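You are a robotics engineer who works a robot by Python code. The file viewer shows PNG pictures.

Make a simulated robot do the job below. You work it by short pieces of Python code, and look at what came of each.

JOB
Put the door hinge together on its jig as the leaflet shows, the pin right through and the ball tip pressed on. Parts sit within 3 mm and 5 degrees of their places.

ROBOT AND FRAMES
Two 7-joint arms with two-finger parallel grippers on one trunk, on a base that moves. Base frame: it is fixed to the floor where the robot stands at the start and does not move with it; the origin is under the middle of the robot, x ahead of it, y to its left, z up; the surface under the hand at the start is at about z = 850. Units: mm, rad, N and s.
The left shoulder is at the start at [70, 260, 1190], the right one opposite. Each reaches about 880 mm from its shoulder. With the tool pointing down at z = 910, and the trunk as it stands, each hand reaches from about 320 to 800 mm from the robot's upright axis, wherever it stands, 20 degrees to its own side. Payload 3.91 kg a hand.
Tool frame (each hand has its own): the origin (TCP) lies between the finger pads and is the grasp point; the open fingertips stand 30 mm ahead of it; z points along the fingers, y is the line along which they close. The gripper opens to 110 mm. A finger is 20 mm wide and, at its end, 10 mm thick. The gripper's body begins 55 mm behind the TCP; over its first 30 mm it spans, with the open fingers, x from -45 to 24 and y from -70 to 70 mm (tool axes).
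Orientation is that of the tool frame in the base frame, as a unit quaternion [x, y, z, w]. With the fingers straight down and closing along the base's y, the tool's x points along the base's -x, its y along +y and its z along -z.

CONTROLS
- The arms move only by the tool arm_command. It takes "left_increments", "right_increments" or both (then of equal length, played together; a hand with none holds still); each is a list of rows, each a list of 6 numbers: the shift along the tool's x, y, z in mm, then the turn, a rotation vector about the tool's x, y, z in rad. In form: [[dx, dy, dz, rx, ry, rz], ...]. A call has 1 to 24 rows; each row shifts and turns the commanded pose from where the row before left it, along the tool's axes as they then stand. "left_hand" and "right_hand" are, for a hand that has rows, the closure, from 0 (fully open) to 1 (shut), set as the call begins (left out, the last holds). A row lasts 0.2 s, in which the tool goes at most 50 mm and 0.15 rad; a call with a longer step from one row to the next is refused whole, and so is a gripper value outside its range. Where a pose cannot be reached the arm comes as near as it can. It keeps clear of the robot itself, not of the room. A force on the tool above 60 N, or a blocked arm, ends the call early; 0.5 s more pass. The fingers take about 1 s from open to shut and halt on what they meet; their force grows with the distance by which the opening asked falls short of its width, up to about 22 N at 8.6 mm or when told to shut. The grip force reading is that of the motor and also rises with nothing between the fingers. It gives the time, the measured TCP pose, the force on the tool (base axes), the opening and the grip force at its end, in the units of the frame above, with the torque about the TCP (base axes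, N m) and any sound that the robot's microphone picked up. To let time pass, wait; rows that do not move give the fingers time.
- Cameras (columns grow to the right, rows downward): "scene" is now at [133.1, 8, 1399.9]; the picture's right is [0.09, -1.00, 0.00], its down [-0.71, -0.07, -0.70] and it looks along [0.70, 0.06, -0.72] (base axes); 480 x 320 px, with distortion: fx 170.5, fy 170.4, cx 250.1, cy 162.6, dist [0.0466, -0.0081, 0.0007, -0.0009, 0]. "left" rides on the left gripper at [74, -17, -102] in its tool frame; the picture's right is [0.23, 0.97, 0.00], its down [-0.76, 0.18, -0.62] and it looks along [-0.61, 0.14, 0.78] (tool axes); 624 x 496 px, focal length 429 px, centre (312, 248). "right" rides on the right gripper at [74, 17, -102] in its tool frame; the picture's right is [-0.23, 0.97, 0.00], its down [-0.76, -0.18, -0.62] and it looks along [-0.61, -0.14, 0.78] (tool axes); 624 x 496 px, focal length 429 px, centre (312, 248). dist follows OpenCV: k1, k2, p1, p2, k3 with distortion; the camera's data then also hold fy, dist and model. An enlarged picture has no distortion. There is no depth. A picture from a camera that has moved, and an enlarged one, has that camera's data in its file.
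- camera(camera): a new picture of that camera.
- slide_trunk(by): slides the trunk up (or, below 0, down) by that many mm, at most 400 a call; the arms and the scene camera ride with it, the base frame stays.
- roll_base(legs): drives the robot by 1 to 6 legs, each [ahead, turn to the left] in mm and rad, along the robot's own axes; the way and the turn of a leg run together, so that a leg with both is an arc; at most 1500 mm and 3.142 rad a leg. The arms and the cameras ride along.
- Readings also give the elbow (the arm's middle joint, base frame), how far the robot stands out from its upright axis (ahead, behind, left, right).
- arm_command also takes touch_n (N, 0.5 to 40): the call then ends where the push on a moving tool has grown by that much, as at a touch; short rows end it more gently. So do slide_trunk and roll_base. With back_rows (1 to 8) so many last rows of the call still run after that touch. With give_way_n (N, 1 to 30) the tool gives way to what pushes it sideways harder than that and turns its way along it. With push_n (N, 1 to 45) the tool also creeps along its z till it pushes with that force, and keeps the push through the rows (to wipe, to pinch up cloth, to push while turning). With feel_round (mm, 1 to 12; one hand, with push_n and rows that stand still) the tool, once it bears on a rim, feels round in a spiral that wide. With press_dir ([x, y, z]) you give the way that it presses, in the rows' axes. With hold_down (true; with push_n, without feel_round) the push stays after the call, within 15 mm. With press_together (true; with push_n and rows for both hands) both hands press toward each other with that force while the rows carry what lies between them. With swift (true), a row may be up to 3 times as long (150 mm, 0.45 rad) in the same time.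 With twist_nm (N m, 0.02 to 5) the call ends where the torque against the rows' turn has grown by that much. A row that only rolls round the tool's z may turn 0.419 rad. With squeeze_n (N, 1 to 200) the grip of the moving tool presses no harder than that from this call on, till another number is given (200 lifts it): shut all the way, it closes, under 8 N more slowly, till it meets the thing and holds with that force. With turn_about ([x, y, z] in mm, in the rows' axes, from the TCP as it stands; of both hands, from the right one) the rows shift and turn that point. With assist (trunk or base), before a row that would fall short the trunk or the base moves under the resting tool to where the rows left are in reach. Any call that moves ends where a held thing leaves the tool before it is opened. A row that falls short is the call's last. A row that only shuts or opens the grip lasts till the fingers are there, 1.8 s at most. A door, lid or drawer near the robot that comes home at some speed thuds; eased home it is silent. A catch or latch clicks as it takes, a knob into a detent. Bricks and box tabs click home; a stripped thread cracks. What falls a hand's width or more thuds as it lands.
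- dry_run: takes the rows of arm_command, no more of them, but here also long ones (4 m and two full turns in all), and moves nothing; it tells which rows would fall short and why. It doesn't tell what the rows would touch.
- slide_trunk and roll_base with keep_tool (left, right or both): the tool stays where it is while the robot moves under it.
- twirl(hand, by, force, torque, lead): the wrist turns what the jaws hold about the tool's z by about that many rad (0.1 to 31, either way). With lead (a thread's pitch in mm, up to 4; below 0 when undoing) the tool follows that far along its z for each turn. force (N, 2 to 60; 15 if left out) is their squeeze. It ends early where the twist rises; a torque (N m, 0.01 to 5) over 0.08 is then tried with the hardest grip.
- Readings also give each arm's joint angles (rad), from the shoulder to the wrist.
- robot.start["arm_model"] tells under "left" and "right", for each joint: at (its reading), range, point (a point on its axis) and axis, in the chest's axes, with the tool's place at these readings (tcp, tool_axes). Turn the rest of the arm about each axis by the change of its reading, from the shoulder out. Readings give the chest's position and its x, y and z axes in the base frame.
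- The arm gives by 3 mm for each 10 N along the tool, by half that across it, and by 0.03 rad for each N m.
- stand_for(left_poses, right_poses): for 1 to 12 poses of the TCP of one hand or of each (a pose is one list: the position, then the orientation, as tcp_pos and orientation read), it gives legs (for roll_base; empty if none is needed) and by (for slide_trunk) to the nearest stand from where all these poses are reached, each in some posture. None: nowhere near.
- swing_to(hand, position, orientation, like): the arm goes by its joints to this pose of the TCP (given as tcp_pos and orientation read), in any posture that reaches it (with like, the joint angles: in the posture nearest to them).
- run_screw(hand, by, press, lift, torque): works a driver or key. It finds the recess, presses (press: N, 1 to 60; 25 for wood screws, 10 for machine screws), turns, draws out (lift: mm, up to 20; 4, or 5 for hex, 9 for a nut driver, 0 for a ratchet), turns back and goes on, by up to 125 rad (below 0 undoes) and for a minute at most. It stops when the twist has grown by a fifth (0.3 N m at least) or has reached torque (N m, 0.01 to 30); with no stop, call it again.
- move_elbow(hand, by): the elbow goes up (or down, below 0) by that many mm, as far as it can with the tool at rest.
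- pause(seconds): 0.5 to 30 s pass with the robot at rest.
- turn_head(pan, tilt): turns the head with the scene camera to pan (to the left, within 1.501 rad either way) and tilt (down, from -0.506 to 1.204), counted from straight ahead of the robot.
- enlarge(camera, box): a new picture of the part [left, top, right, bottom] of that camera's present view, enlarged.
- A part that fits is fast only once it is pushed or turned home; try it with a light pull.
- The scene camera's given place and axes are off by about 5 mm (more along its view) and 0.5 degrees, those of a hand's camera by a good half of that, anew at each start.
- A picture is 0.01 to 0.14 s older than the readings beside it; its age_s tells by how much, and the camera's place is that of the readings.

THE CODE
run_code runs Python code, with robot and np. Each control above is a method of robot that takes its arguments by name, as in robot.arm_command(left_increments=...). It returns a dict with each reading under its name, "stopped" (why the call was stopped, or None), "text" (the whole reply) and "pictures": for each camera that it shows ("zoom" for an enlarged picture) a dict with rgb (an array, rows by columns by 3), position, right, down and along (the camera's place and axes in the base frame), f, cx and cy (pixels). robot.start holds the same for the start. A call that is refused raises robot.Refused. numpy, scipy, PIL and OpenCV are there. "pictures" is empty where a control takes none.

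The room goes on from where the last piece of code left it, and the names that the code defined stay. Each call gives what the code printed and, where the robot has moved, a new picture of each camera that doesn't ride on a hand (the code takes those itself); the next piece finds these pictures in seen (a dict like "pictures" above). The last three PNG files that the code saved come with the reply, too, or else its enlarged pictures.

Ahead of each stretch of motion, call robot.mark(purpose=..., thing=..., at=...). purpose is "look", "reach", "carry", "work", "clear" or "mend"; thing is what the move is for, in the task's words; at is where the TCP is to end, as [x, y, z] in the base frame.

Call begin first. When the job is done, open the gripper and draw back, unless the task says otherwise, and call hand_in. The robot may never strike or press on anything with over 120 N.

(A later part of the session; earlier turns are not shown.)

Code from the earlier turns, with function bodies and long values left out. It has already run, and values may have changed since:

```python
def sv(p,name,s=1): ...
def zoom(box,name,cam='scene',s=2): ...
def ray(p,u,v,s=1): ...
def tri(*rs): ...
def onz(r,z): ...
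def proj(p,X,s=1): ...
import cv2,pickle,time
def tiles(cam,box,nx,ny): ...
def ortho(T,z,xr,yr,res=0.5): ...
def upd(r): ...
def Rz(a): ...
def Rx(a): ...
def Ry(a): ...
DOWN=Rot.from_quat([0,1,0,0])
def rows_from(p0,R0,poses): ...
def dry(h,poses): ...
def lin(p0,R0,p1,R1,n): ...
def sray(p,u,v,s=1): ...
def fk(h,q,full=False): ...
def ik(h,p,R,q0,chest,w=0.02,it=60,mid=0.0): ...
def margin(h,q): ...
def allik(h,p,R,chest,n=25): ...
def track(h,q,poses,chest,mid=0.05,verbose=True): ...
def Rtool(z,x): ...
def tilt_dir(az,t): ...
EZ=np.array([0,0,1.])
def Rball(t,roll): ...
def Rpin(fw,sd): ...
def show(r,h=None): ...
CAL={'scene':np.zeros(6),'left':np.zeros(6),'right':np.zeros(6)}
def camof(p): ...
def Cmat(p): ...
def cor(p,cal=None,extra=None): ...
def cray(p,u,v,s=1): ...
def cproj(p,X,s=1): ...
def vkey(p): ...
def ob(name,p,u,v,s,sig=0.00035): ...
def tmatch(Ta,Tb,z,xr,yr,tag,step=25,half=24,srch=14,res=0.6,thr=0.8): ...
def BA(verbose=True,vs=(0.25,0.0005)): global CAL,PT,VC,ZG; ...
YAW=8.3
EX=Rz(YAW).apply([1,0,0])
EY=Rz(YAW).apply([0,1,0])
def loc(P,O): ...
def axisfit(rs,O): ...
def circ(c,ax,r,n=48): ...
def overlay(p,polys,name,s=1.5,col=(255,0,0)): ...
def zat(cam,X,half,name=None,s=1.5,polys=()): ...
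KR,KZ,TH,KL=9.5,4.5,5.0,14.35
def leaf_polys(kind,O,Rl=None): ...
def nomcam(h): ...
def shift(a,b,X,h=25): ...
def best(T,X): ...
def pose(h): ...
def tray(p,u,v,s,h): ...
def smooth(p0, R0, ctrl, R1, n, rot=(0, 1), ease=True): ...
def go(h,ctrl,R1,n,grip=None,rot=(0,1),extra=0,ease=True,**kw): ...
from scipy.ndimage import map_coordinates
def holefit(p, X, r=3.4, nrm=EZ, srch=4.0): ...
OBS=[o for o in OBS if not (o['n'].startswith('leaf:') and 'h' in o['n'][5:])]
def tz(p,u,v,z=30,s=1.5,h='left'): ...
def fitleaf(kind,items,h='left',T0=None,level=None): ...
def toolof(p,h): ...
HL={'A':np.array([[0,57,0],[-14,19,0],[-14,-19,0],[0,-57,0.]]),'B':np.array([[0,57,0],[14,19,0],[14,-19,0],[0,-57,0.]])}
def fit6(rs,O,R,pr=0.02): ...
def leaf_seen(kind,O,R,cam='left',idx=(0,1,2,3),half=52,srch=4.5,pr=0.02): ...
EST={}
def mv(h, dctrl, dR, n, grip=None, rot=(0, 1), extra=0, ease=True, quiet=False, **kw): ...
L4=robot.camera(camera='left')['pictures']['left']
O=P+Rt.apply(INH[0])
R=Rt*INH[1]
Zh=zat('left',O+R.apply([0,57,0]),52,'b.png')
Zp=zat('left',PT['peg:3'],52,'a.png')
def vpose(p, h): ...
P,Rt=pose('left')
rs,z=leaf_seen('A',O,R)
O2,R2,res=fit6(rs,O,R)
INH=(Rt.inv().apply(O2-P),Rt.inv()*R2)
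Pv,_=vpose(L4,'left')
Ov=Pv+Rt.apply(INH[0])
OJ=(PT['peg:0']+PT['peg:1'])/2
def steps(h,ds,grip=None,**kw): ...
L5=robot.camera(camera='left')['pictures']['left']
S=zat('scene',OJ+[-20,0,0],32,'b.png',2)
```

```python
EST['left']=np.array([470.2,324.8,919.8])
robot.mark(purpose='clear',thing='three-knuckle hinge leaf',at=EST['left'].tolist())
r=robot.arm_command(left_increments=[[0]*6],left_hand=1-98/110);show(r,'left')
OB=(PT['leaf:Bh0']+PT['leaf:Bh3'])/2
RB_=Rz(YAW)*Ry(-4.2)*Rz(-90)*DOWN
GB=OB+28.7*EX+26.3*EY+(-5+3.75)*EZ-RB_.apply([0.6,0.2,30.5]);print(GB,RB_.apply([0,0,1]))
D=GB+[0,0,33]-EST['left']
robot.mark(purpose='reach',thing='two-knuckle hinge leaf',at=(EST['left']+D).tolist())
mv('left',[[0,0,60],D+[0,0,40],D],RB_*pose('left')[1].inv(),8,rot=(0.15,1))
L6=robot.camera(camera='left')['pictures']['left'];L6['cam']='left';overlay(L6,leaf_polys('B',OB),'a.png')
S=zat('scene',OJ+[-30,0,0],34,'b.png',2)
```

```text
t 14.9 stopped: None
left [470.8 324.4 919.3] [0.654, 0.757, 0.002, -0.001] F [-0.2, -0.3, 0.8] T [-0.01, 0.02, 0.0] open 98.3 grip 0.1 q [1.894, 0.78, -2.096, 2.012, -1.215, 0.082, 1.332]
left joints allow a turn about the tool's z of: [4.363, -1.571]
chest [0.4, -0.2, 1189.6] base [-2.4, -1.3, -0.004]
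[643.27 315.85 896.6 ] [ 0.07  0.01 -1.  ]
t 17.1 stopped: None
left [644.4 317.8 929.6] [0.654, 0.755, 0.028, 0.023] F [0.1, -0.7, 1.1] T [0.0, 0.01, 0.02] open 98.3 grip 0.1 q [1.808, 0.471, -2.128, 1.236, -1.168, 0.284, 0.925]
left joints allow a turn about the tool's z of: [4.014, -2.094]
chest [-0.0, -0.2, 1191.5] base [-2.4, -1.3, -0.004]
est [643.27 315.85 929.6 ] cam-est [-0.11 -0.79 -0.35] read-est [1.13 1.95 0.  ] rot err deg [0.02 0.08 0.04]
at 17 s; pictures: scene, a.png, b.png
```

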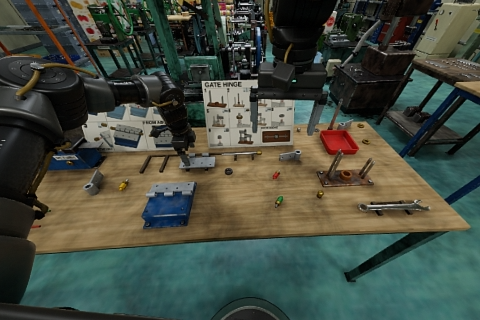

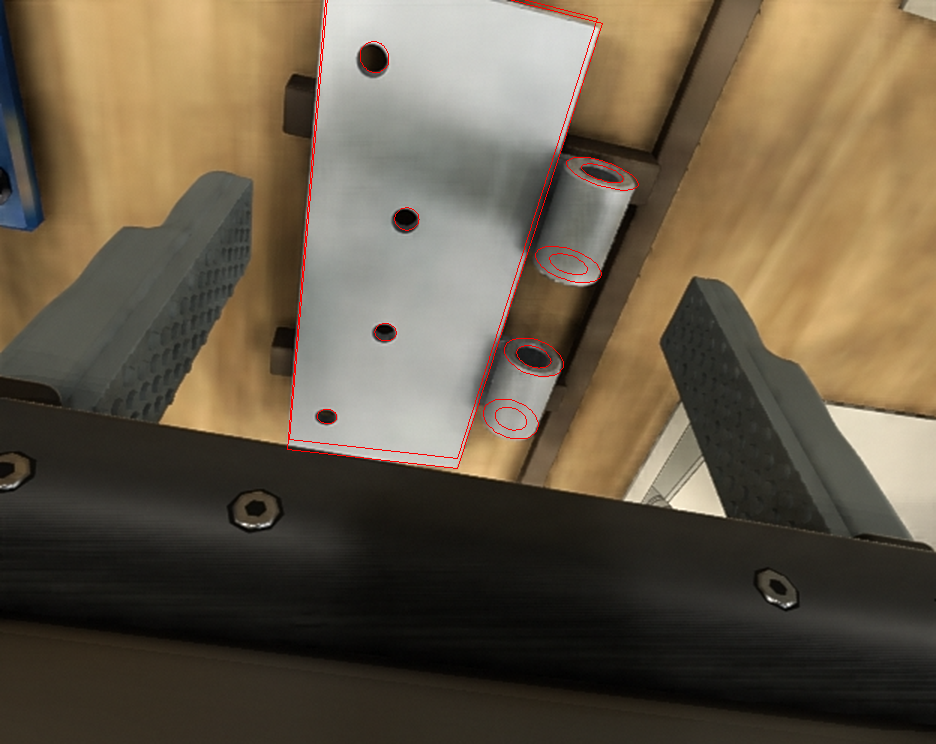

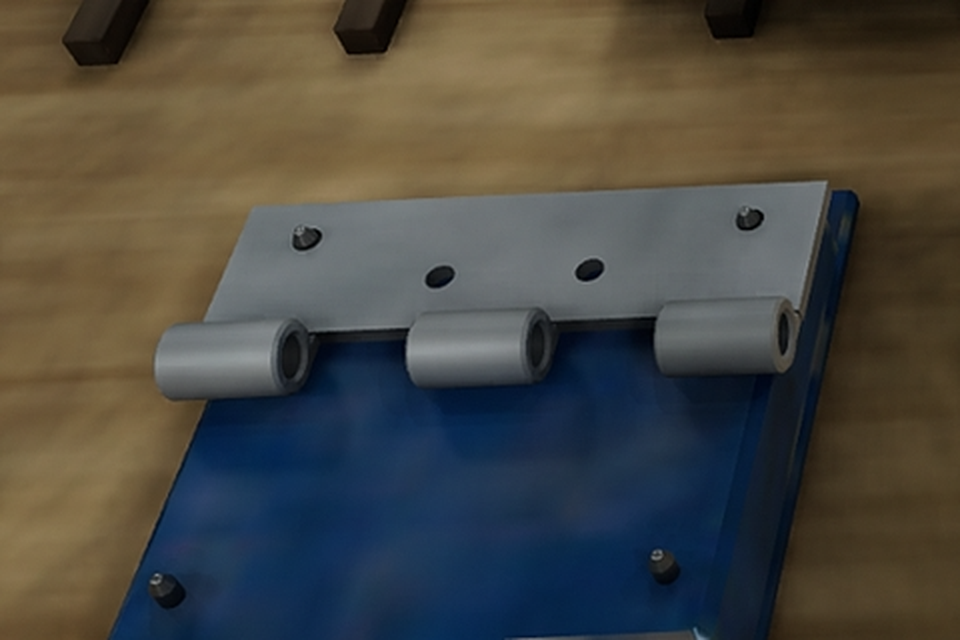

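```python
rs=[]
for i in range(4):
    n='leaf:Bh%d'%i;z=zat('left',PT[n],52);uv,c,rr,res=holefit(z,PT[n],3.6);print(n,c-PT[n],round(rr,2),round(res,3));ob(n,z,*uv,1,.00025);rs.append((HL['B'][i],cray(z,*uv)))
O,R,res=fit6(rs,OB,Rz(YAW),0.004);P,Rt=pose('left');print(O,np.degrees(R.as_rotvec()),res)
GB2=O+28.7*EX+26.3*EY+(-5+3.75)*EZ-Rt.apply([0.6,0.2,30.5]);print('to go',loc(GB2,P))
zoom([76,112,126,152],'a.png');zoom([70,80,130,122],'b.png');
```

```text
leaf:Bh0 [-0.42 -0.45  0.  ] 3.37 0.075
leaf:Bh1 [-0.37 -0.67  0.  ] 3.66 0.029
leaf:Bh2 [-0.35 -0.47  0.  ] 3.65 0.028
leaf:Bh3 [-0.37 -0.33  0.  ] 3.67 0.014
[620.59 286.08 867.4 ] [ 0.29 -0.12  8.3 ] 0.08268349546659692
to go [ -0.22   0.26 -32.7 ]
at 17 s; pictures: a.png, b.png
```

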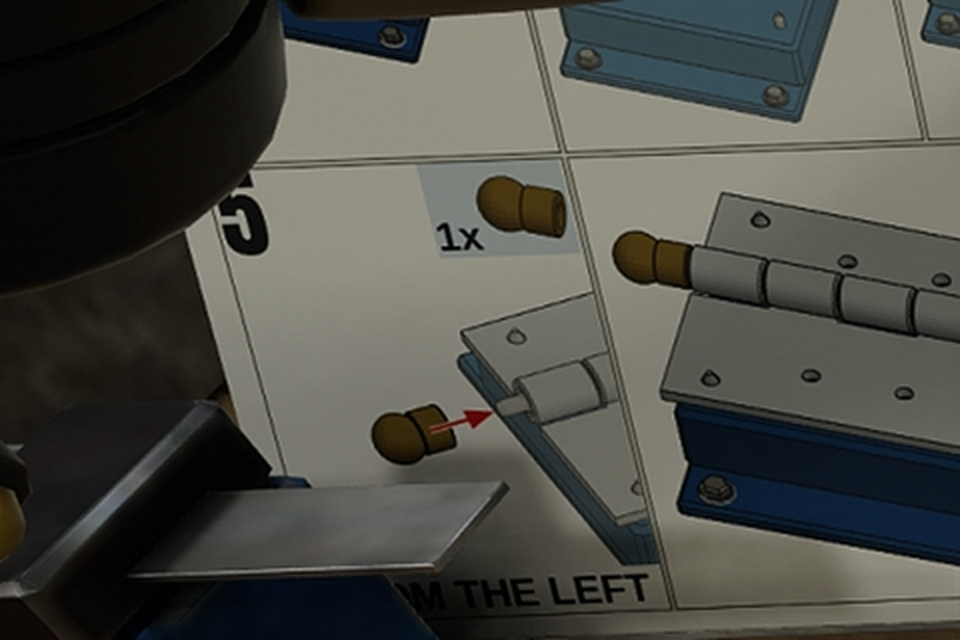

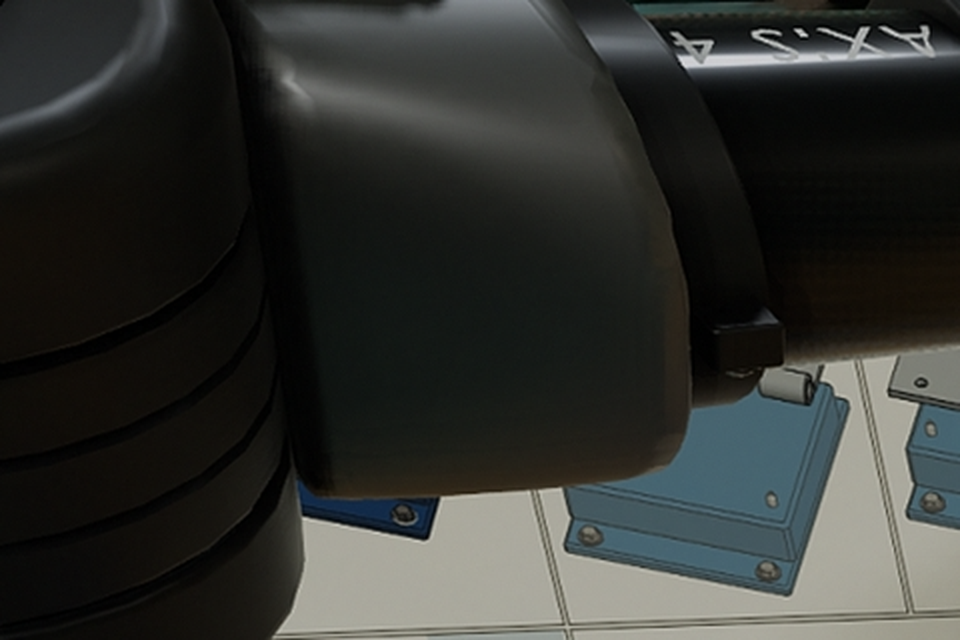

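```python
def holefit2(p,X,r=3.5,nrm=EZ,srch=4.0):
    uv,c,_,_=holefit(p,X,r,nrm,srch);q=cor(p);g=cv2.GaussianBlur(p['rgb'].astype(np.float32),(0,0),0.6);a=np.cross(nrm,EY);a/=np.linalg.norm(a);b=np.cross(nrm,a)
    def samp(P):
        d=P-q['position'];w=d@q['along'];return map_coordinates(g[...,2],[q['cy']+q['f']*(d@q['down'])/w-.5,q['cx']+q['f']*(d@q['right'])/w-.5],order=1,mode='nearest')
    th=np.linspace(0,2*np.pi,64,endpoint=False);D=np.cos(th)[:,None]*a+np.sin(th)[:,None]*b
    for _ in range(2):
        rr=np.arange(r+1.0,r-1.0,-.02);I=samp(c+rr[None,:,None]*D[:,None]);e=[]
        for row in I:
            top=row[:10].mean();k=np.argmax(row<0.8*top);lo=row[min(k+12,len(row)-1)];k=np.argmax(row<(top+lo)/2);e.append(rr[k])
        e=np.array(e);A=np.c_[np.cos(th),np.sin(th),np.ones(64)];w=np.ones(64)
        for _2 in range(6):
            s=np.linalg.lstsq(A*w[:,None],e*w,rcond=None)[0];res=e-A@s;w=1/np.sqrt(1+(res/.06)**2)
        c=c+s[0]*a+s[1]*b
    return proj(q,c),c,s[2],np.median(np.abs(res))
del OBS[-4:]
rs=[]
for i in range(4):
    n='leaf:Bh%d'%i;z=zat('left',PT[n],52);uv,c,rr,res=holefit2(z,PT[n],3.6);print(n,c-PT[n],round(rr,2),round(res,3));ob(n,z,*uv,1,.00025);rs.append((HL['B'][i],cray(z,*uv)))
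O,R,res=fit6(rs,OB,Rz(YAW),0.004);P,Rt=pose('left');print(O,np.degrees(R.as_rotvec()),res)
GB2=O+28.7*EX+26.3*EY+(-5+3.75)*EZ-Rt.apply([0.6,0.2,30.5]);D=GB2-P;print('to go',loc(GB2,P))
assert res<0.1 and abs(D[2]+32.7)<1.2
robot.mark(purpose='reach',thing='two-knuckle hinge leaf',at=(EST['left']+D).tolist())
mv('left',[D+[0,0,20],D],None,4)
r=robot.arm_command(left_increments=[[0]*6],left_hand=1.0);show(r,'left')
def leaf_seen(kind,O,R,cam='left',idx=(0,1,2,3),half=52,srch=4.5):
    rs=[]
    for i in idx:
        X=R.apply(HL[kind][i])+O;z=zat(cam,X,half);uv,c,rr,res=holefit2(z,X,3.55,R.apply(EZ),srch)
        print(' hole',i,c-X,round(rr,2),round(res,3))
        if res<0.06 and 3.3<rr<3.9:rs.append((HL[kind][i],cray(z,*uv)))
    return rs,z
rs,z=leaf_seen('B',OB,Rz(YAW),idx=(0,1,2));O,R,res=fit6(rs,OB,Rz(YAW),0.004);P,Rt=pose('left')
INH=(Rt.inv().apply(O-P),Rt.inv()*R);print(O,np.degrees(R.as_rotvec()),res,INH[0])
for y in(-40.7,40.7):print('tip',loc(P+Rt.apply([0.6,y+.2,30.5]),O))
L7=robot.camera(camera='left')['pictures']['left'];L7['cam']='left';overlay(L7,leaf_polys('B',O,R),'a.png')
S7=zat('scene',OB+[20,0,10],28,'b.png',2)
```

```text
leaf:Bh0 [-0.36 -0.8   0.  ] 3.65 0.038
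leaf:Bh1 [-0.33 -0.65  0.  ] 3.68 0.024
leaf:Bh2 [-0.36 -0.46  0.  ] 3.65 0.03
leaf:Bh3 [-0.38 -0.34  0.  ] 3.67 0.012
[620.71 285.54 866.57] [0.04 0.08 8.29] 0.04224248664559127
to go [ -0.19  -0.29 -33.53]
t 18.3 stopped: None
left [642.6 315.6 895.8] [0.654, 0.755, 0.029, 0.023] F [0.6, -0.7, 0.4] T [0.01, 0.0, 0.03] open 98.3 grip 0.1 q [1.745, 0.469, -2.124, 1.223, -1.126, 0.243, 0.929]
left joints allow a turn about the tool's z of: [4.189, -2.269]
chest [-0.1, -0.1, 1191.5] base [-2.4, -1.3, -0.004]
est [643.13 315.54 896.07] cam-est [-1.93 -0.79 -0.66] read-est [-0.53  0.06 -0.27] rot err deg [-0.13 -0.    0.02]
t 19.5 stopped: None
left [636.3 314.9 893.6] [0.653, 0.757, 0.019, 0.018] F [-14.6, -4.6, -0.9] T [-0.16, 0.11, 0.32] open 82.4 grip 21.6 q [1.74, 0.468, -2.124, 1.22, -1.134, 0.262, 0.927]
left joints allow a turn about the tool's z of: [4.189, -2.269]
chest [-0.9, 0.1, 1191.2] base [-2.5, -1.3, -0.004]
 hole 0 [-4.39 -0.24  0.  ] 4.4 0.083
 hole 1 [-4.09 -3.5   0.  ] 4.42 0.102
 hole 2 [-4.58 -2.82  0.  ] 3.68 0.036
[615.15 289.   873.2 ] [-0.   0.   8.3] 4.263256414560601e-14 [-20.72 -26.86  20.92]
tip [-13.14  21.25 -10.4 ]
tip [68.14 21.4  -6.06]
at 20 s; pictures: scene, a.png, b.png
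```

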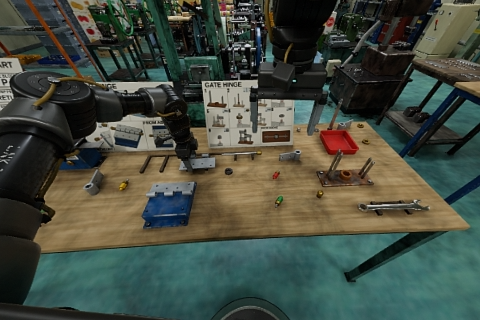

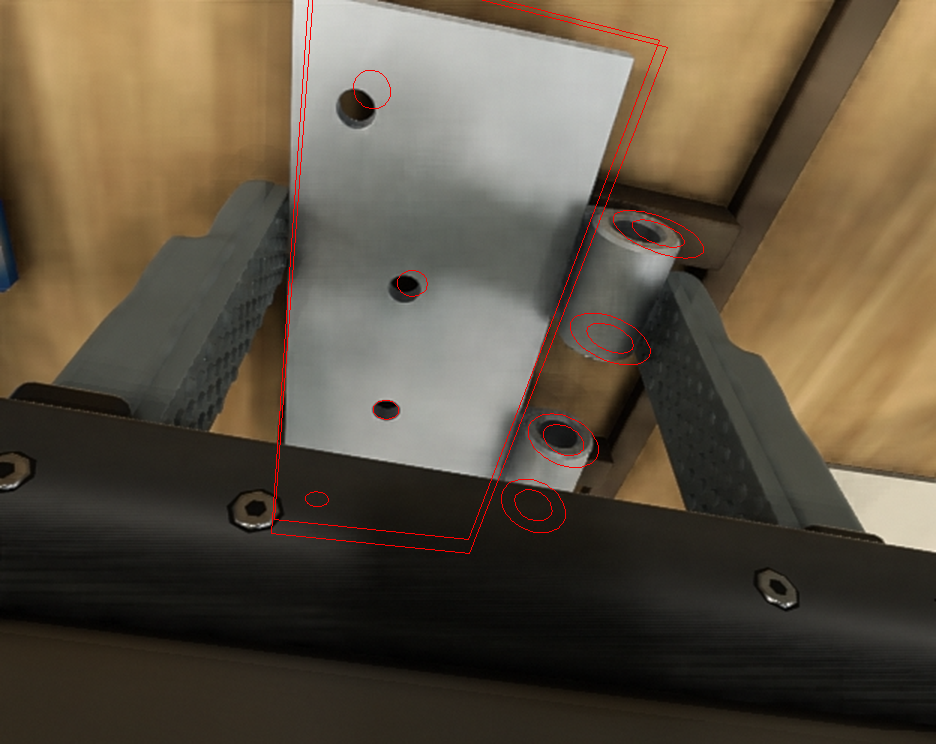

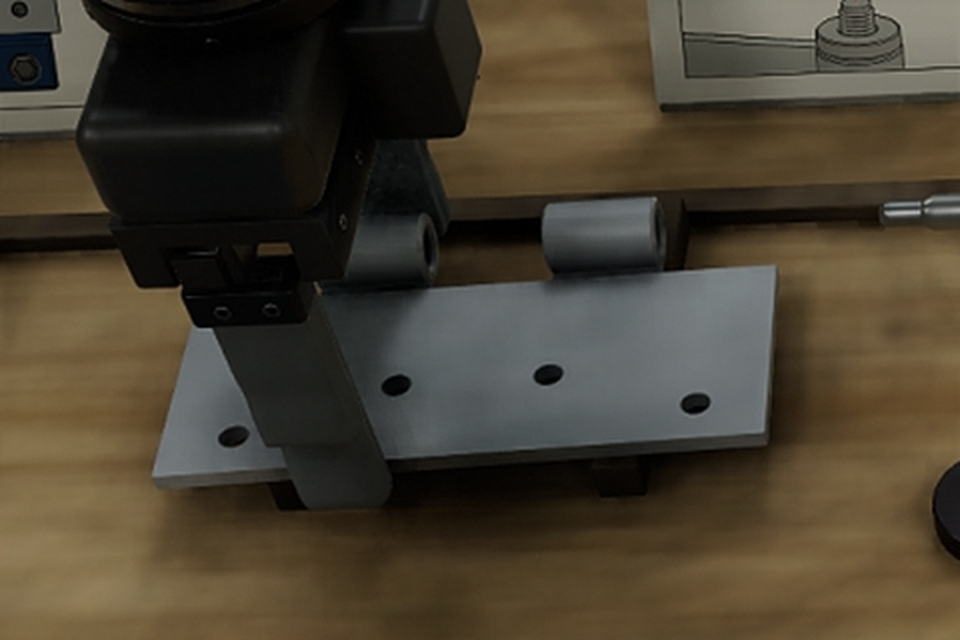

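```python
O0=OB-6.5*EX
rs,z=leaf_seen('B',O0,Rz(YAW),idx=(0,1,2));O,R,res=fit6(rs,O0,Rz(YAW),0.004);P,Rt=pose('left')
print(O,np.degrees(R.as_rotvec()),res,Rt.inv().apply(O-P),'P',P,np.degrees((Rt*RB_.inv()).as_rotvec()))
for y in(-41.2,41.2):print('tip',loc(P+Rt.apply([0.6,y+.2,30.5]),O))
for u,v in[(285,78),(283,132),(273,332),(271,372)]:print('rail end',loc(onz(cray(L6,u,v,1.5),861.6),np.array([620.71,285.54,866.57])))
Za=zat('left',P+Rt.apply([10,-41,30]),45,'a.png');Zb=zat('scene',P+Rt.apply([0,-45,30]),14,'b.png',2)
```

```text
hole 0 [-1.3  -2.78  0.  ] 3.65 0.028
 hole 1 [ 0.33 -2.03  0.  ] 3.68 0.048
 hole 2 [ 1.85 -1.88  0.  ] 3.68 0.032
[615.59 283.63 868.11] [ 0.23  0.12 10.62] 0.06250269447190929 [-26.08 -27.47  26.01] P [637.54 313.36 895.42] [-0.45  1.09  0.08]
tip [-13.31  26.63  -5.33]
tip [68.97 26.78 -0.94]
rail end [-19.95  47.63  -4.97]
rail end [-19.74  34.6   -4.97]
rail end [-19.52 -28.21  -4.97]
rail end [-19.46 -44.49  -4.97]
at 20 s; pictures: a.png, b.png
```

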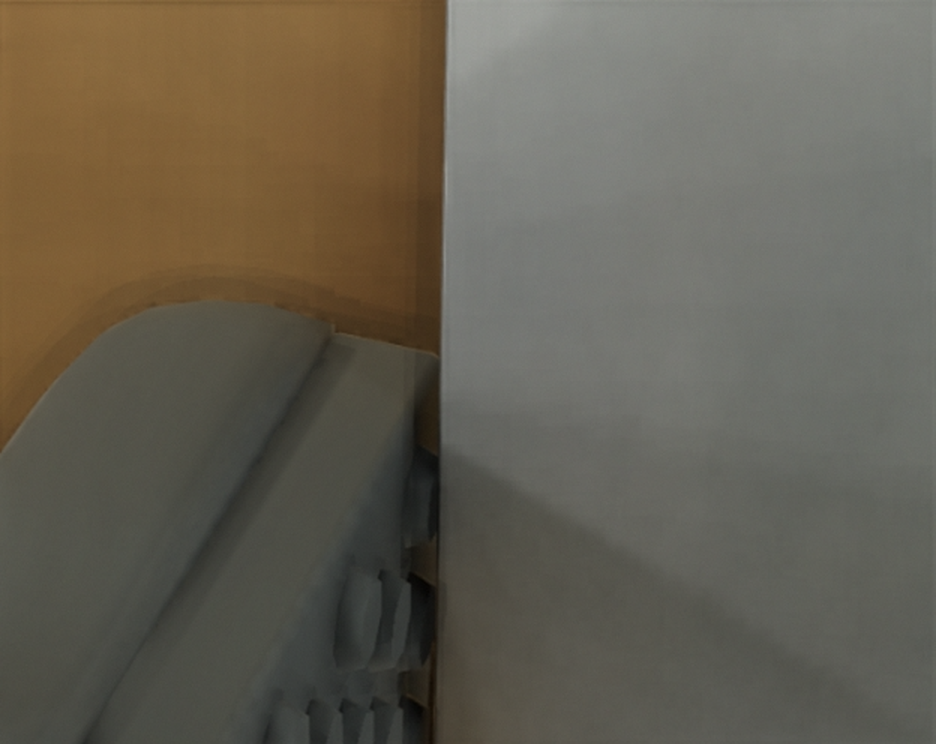

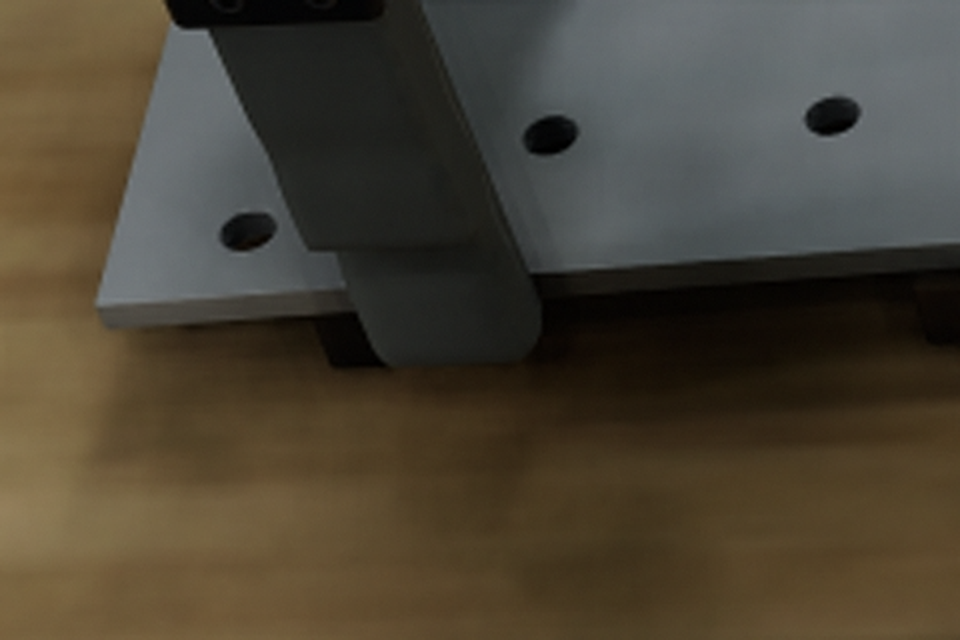

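```python
robot.mark(purpose='mend',thing='two-knuckle hinge leaf',at=EST['left'].tolist())
r=robot.arm_command(left_increments=[[0]*6],left_hand=1-98/110);show(r,'left')
rs,z=leaf_seen('B',O,R,idx=(0,1,2));O,R,res=fit6(rs,O,Rz(10.6),0.002);P,Rt=pose('left')
print(O,np.degrees(R.as_rotvec()),res,Rt.inv().apply(O-P),'P',P,np.degrees((Rt*RB_.inv()).as_rotvec()))
for y in(-40.7,40.7):print('tip',R.inv().apply(P+Rt.apply([0.6,y+.2,31.3])-O))
L7=robot.camera(camera='left')['pictures']['left'];L7['cam']='left';overlay(L7,leaf_polys('B',O,R),'a.png')
Zb=zat('scene',P+Rt.apply([0,-45,30]),14,'b.png',2)
```

```text
t 21.3 stopped: None
left [636.3 315.1 893.3] [0.652, 0.758, 0.019, 0.017] F [0.2, 0.6, 0.3] T [0.0, 0.03, 0.0] open 98.2 grip 0.1 q [1.74, 0.471, -2.121, 1.225, -1.138, 0.26, 0.93]
left joints allow a turn about the tool's z of: [4.189, -2.269]
chest [-0.2, -0.3, 1190.3] base [-2.4, -1.3, -0.004]
 hole 0 [-0.2  -0.13  0.  ] 3.63 0.03
 hole 1 [-0.19 -0.13 -0.  ] 3.68 0.045
 hole 2 [-0.27 -0.18 -0.  ] 3.68 0.032
[615.38 283.38 867.94] [ 0.04  0.01 10.58] 0.04331754415407474 [-26.35 -27.72  25.98] P [637.56 313.46 895.17] [-0.47  1.24  0.15]
tip [-11.49  27.36  -6.11]
tip [69.75 24.37 -1.98]
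at 21 s; pictures: scene, a.png, b.png
```

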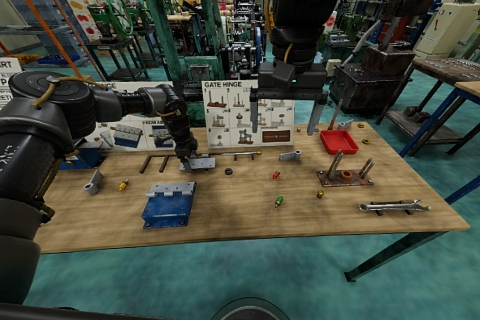

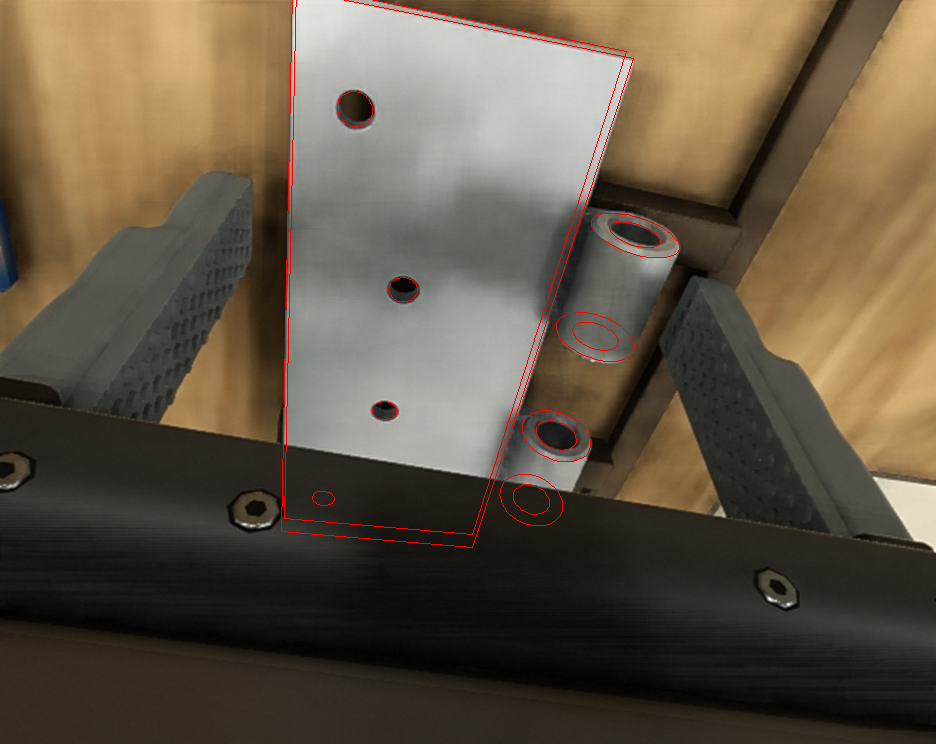

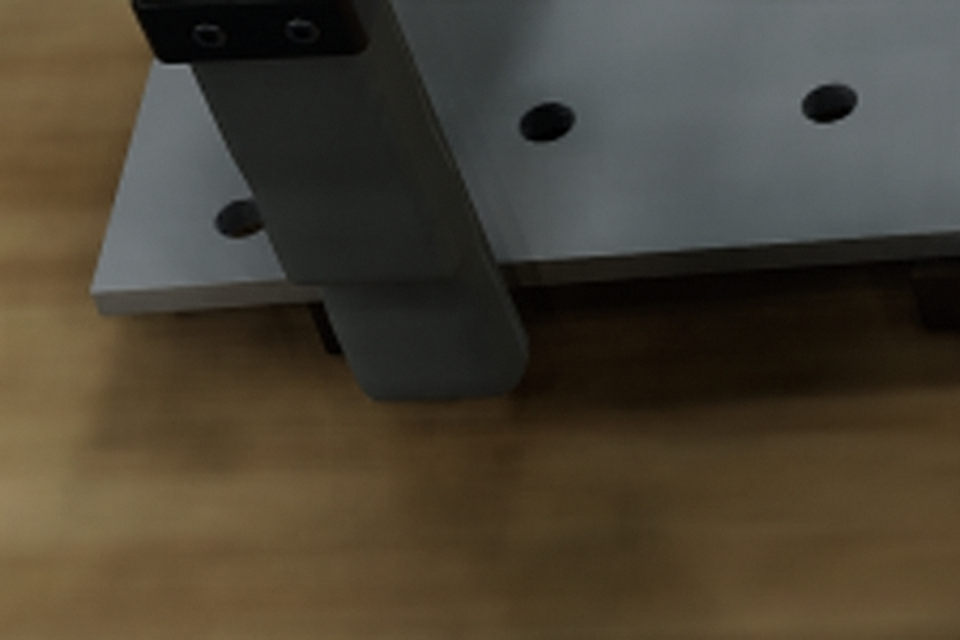

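```python
TIP=31.3
RB2=R*Ry(-4.2)*Rz(-90)*DOWN
G=O+R.apply([28.7,26.0,-0.9])-RB2.apply([0.6,0.2,TIP]);D=G-P;print(D)
EST['left']=P.copy()
robot.mark(purpose='mend',thing='two-knuckle hinge leaf',at=G.tolist())
mv('left',[D],RB2*Rt.inv(),2)
rs,z=leaf_seen('B',O,R,idx=(0,1,2));O,R,res=fit6(rs,O,Rz(10.6),0.002);P,Rt=pose('left')
tips=[R.inv().apply(P+Rt.apply([0.6,y+.2,TIP])-O) for y in(-40.7,40.7)];print(tips)
if -4.5<tips[0][2]<-3.2:
    r=robot.arm_command(left_increments=[[0]*6],left_hand=1.0);show(r,'left')
    rs,z=leaf_seen('B',O,R,idx=(0,1,2));O,R,res=fit6(rs,O,Rz(10.6),0.004);P,Rt=pose('left')
    INH=(Rt.inv().apply(O-P),Rt.inv()*R);print(O,np.degrees(R.as_rotvec()),res,INH[0]);print([R.inv().apply(P+Rt.apply([0.6,y+.2,TIP])-O) for y in(-40.7,40.7)])
L7=robot.camera(camera='left')['pictures']['left'];L7['cam']='left';overlay(L7,leaf_polys('B',O,R),'a.png')
Zb=zat('scene',O+[20,0,10],28,'b.png',2)
```

```text
[-1.08 -0.32  3.1 ]
t 22.0 stopped: None
left [641.1 314.4 900.2] [0.641, 0.766, 0.039, 0.027] F [-0.2, -0.3, 0.2] T [0.01, -0.03, -0.03] open 98.2 grip 0.1 q [1.751, 0.48, -2.107, 1.255, -1.136, 0.206, 0.981]
left joints allow a turn about the tool's z of: [4.189, -2.094]
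chest [-0.3, -0.5, 1190.3] base [-2.4, -1.3, -0.004]
est [636.48 313.14 898.26] cam-est [5.57 0.67 2.33] read-est [4.62 1.26 1.94] rot err deg [ 0.51 -1.1  -0.3 ]
 hole 0 [-0.04  0.58  0.  ] 3.64 0.03
 hole 1 [-0.    0.75  0.  ] 3.67 0.041
 hole 2 [-0.1   0.93  0.  ] 3.65 0.039
[array([-5.69, 25.59, -1.8 ]), array([75.36, 25.07,  5.83])]
at 22 s; pictures: scene, a.png, b.png
```

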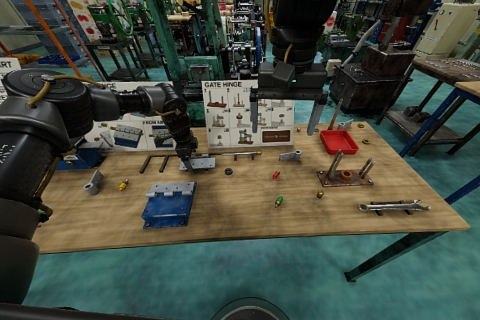

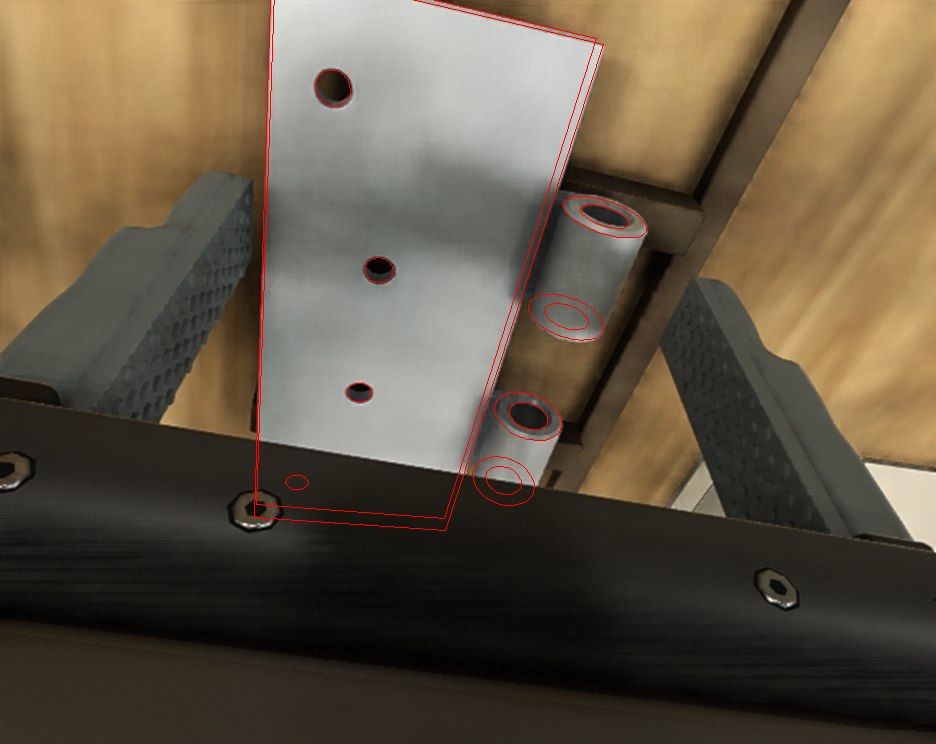

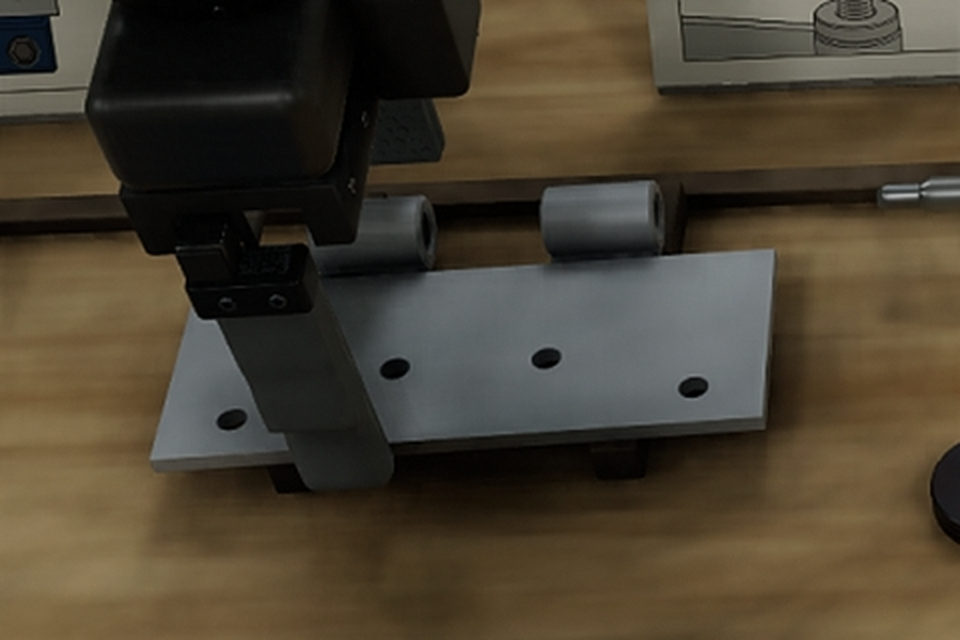

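```python
RB2=Rz(np.degrees(R.as_rotvec())[2])*Ry(-4.2)*Rz(-90)*DOWN
G=O+R.apply([28.7,26.0,-1.0])-RB2.apply([0.6,0.2,TIP]);D=G-P;print(D)
EST['left']=P.copy()
robot.mark(purpose='mend',thing='two-knuckle hinge leaf',at=G.tolist())
mv('left',[D],RB2*Rt.inv(),2)
rs,z=leaf_seen('B',O,R,idx=(0,1,2));O,R,res=fit6(rs,O,Rz(10.6),0.002);P,Rt=pose('left')
tips=[R.inv().apply(P+Rt.apply([0.6,y+.2,TIP])-O) for y in(-40.7,40.7)];print(tips)
if -4.6<tips[0][2]<-3.2:
    r=robot.arm_command(left_increments=[[0]*6],left_hand=1.0);show(r,'left')
    rs,z=leaf_seen('B',O,R,idx=(0,1,2));O,R,res=fit6(rs,O,Rz(10.6),0.004);P,Rt=pose('left')
    INH=(Rt.inv().apply(O-P),Rt.inv()*R);print(O,np.degrees(R.as_rotvec()),res,INH[0]);print([R.inv().apply(P+Rt.apply([0.6,y+.2,TIP])-O) for y in(-40.7,40.7)])
L7=robot.camera(camera='left')['pictures']['left'];L7['cam']='left';overlay(L7,leaf_polys('B',O,R),'a.png')
Zb=zat('scene',O+[20,0,10],28,'b.png',2)
```

```text
[-5.56 -0.18 -2.95]
t 22.9 stopped: None
left [635.  315.9 896.9] [0.638, 0.769, 0.029, 0.025] F [0.9, 0.4, 0.2] T [0.0, -0.01, -0.01] open 98.2 grip 0.2 q [1.745, 0.49, -2.101, 1.265, -1.14, 0.216, 0.984]
left joints allow a turn about the tool's z of: [4.189, -2.094]
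chest [-0.3, -0.3, 1190.3] base [-2.4, -1.3, -0.004]
est [636.49 313.62 897.64] cam-est [ 0.49  0.02 -0.91] read-est [-1.49  2.28 -0.74] rot err deg [-0.19 -0.14  0.  ]
 hole 0 [ 0.56 -0.51 -0.  ] 3.61 0.043
 hole 1 [ 0.42 -0.16 -0.  ] 3.65 0.045
 hole 2 [0.22 0.24 0.  ] 3.63 0.024
[array([-11.79,  26.83,  -3.62]), array([69.38, 26.9 ,  2.48])]
t 24.1 stopped: None
left [634.7 316.1 896.5] [0.638, 0.769, 0.029, 0.025] F [0.3, -1.5, 0.0] T [0.11, -0.03, -0.05] open 81.5 grip 22.0 q [1.745, 0.49, -2.1, 1.264, -1.141, 0.216, 0.983]
left joints allow a turn about the tool's z of: [4.189, -2.094]
chest [-0.4, -0.5, 1190.3] base [-2.4, -1.3, -0.004]
 hole 0 [-0.35  0.02  0.  ] 3.63 0.037
 hole 1 [-0.21  0.02  0.  ] 3.7 0.053
 hole 2 [-0.3   0.01  0.  ] 3.67 0.037
[615.71 283.03 866.28] [ 0.18  0.05 10.61] 0.06378217888410376 [-26.19 -28.46  28.19]
[array([-11.78,  26.76,  -4.18]), array([69.39, 26.82,  1.9 ])]
at 24 s; pictures: scene, a.png, b.png
```

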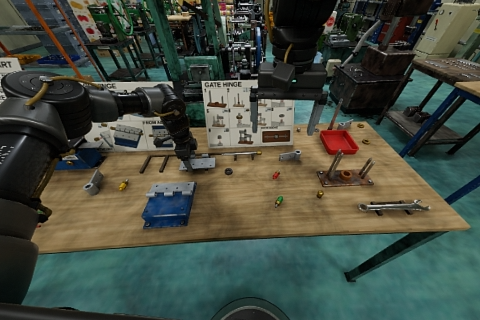

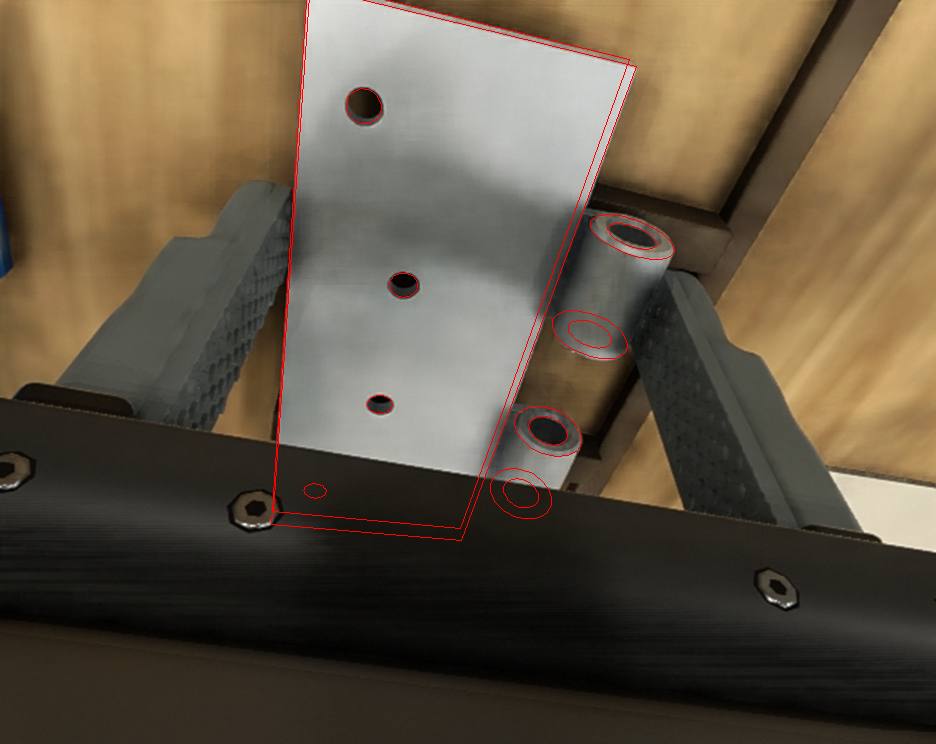

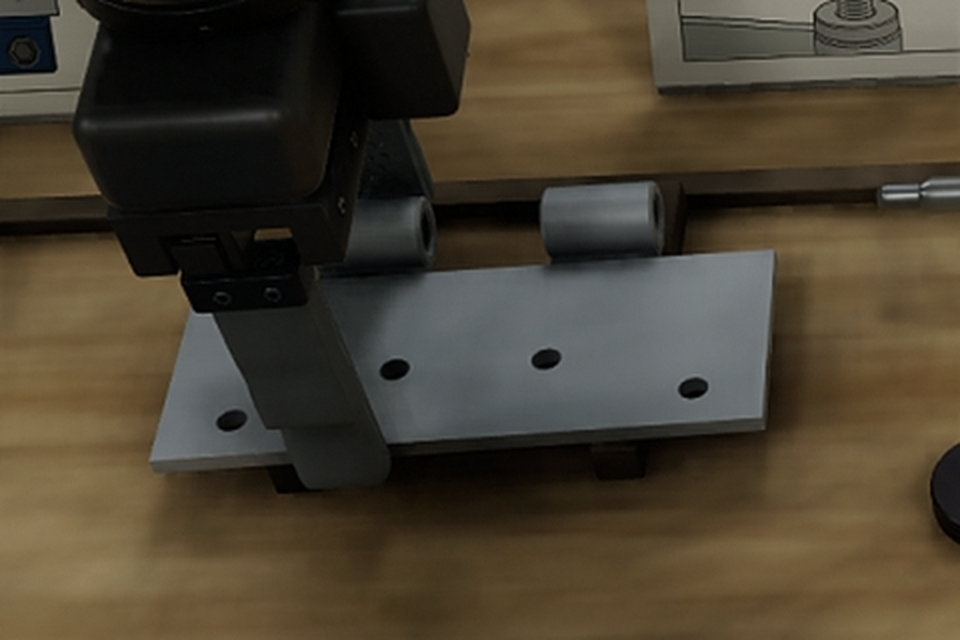

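```python
EST['left']=P.copy()
robot.mark(purpose='carry',thing='two-knuckle hinge leaf',at=(P+[0,0,20]).tolist())
mv('left',[[0,0,20]],None,3)
P,Rt=pose('left');O=P+Rt.apply(INH[0]);R=Rt*INH[1]
rs,z=leaf_seen('B',O,R,idx=(0,1,2));O2,R2,res=fit6(rs,O,R,0.03);print(Rt.inv().apply(O2-P),INH[0],np.degrees(R2.as_rotvec()),res)
L8=robot.camera(camera='left')['pictures']['left'];L8['cam']='left';overlay(L8,leaf_polys('B',O,R),'a.png')
Zb=zat('scene',O+[20,0,10],28,'b.png',2,leaf_polys('B',O,R))
```

```text
t 25.0 stopped: None
left [637.4 314.2 914.8] [0.638, 0.769, 0.029, 0.025] F [0.1, -0.6, -4.1] T [0.1, 0.03, 0.0] open 81.5 grip 22.1 q [1.778, 0.492, -2.091, 1.272, -1.175, 0.234, 0.983]
left joints allow a turn about the tool's z of: [4.189, -2.094]
chest [0.1, -0.2, 1190.3] base [-2.4, -1.3, -0.004]
est [636.71 313.73 916.41] cam-est [-0.42  1.53  0.39] read-est [ 0.69  0.47 -1.61] rot err deg [ 0.21  0.1  -0.04]
 hole 0 [-0.  0.  0.] 3.66 0.045
 hole 1 [0.06 0.03 0.  ] 3.69 0.057
 hole 2 [-0.04  0.01  0.  ] 3.67 0.035
[-25.81 -28.43  27.38] [-26.19 -28.46  28.19] [ 0.6   1.49 10.52] 0.024132564381691424
at 25 s; pictures: scene, a.png, b.png
```

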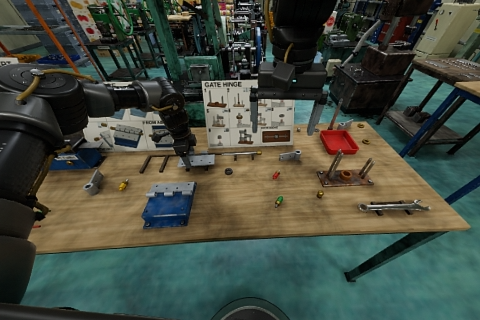

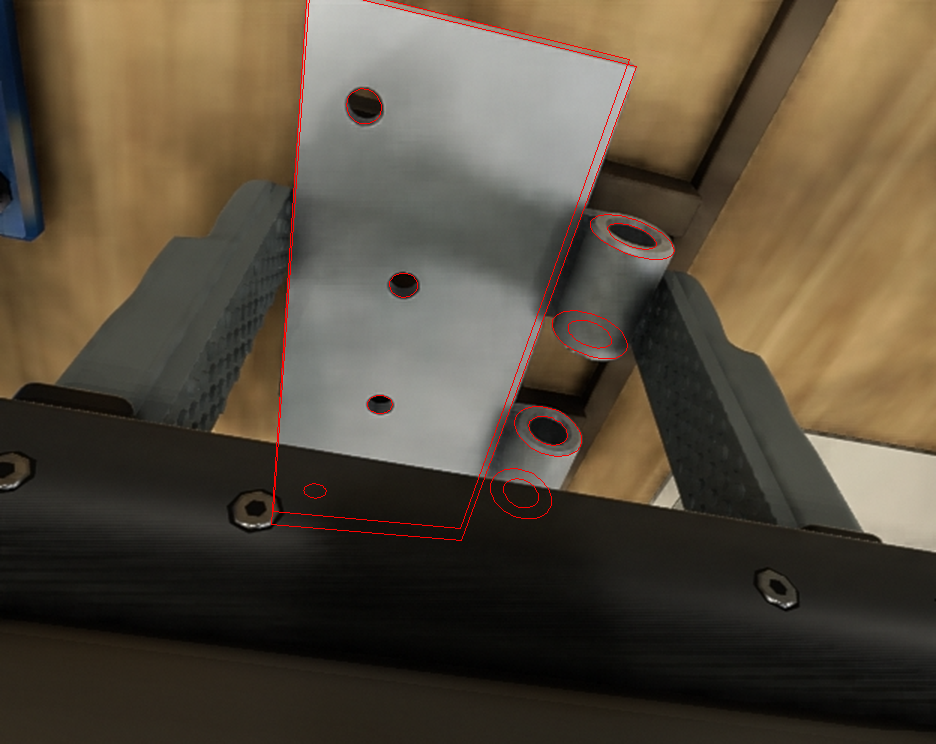

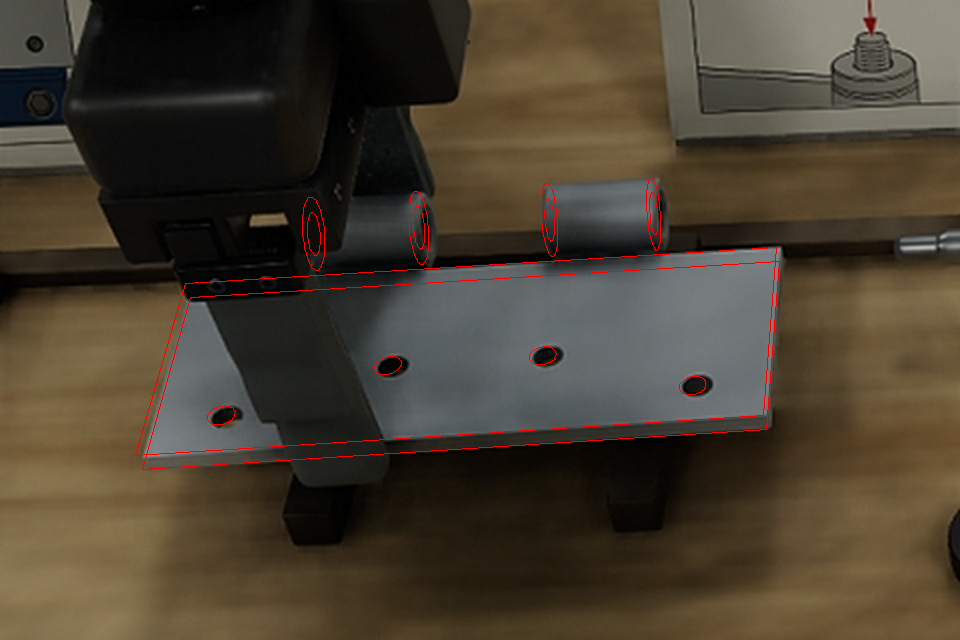

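```python
_,Rg=toolof(L7,'left')
INH=(np.array([-26.1,-28.45,27.95]),Rg.inv()*Rz(10.6))
OJ2=(PT['peg:2']+PT['peg:3'])/2;ZJ_=890.2
Rgoal=Rz(YAW)*INH[1].inv()
G=np.r_[OJ2[:2],ZJ_+23+TH]-Rgoal.apply(INH[0])
EST['left']=np.array([636.6,314.3,915.6]);D=G-EST['left'];print(G,D)
robot.mark(purpose='carry',thing='two-knuckle hinge leaf',at=G.tolist())
mv('left',[[0,0,55],D+[30,0,30],D],Rgoal*Rt.inv(),10)
P,Rt=pose('left');O=P+Rt.apply(INH[0]);R=Rt*INH[1]
OA2=np.r_[OJ[:2],ZJ_+TH]
L9=robot.camera(camera='left')['pictures']['left'];L9['cam']='left';overlay(L9,leaf_polys('B',O,R)+leaf_polys('A',OA2),'a.png')
S9=zat('scene',O+[40,0,-5],36,'b.png',2,leaf_polys('B',O,R)+leaf_polys('A',OA2))
```

```text
[412.29 343.39 948.09] [-224.31   29.09   32.49]
t 27.6 stopped: None
left [410.2 343.3 947.9] [0.653, 0.757, 0.026, 0.028] F [0.3, 0.0, -3.7] T [0.11, 0.01, 0.0] open 81.5 grip 22.5 q [2.004, 0.932, -2.107, 2.314, -1.253, -0.01, 1.471]
left joints allow a turn about the tool's z of: [4.363, -1.396]
chest [0.1, -0.1, 1190.6] base [-2.4, -1.3, -0.004]
est [412.29 343.39 948.09] cam-est [-2.14 -1.86  0.62] read-est [-2.09 -0.09 -0.19] rot err deg [-0.29 -0.23  0.1 ]
at 28 s; pictures: scene, a.png, b.png
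```

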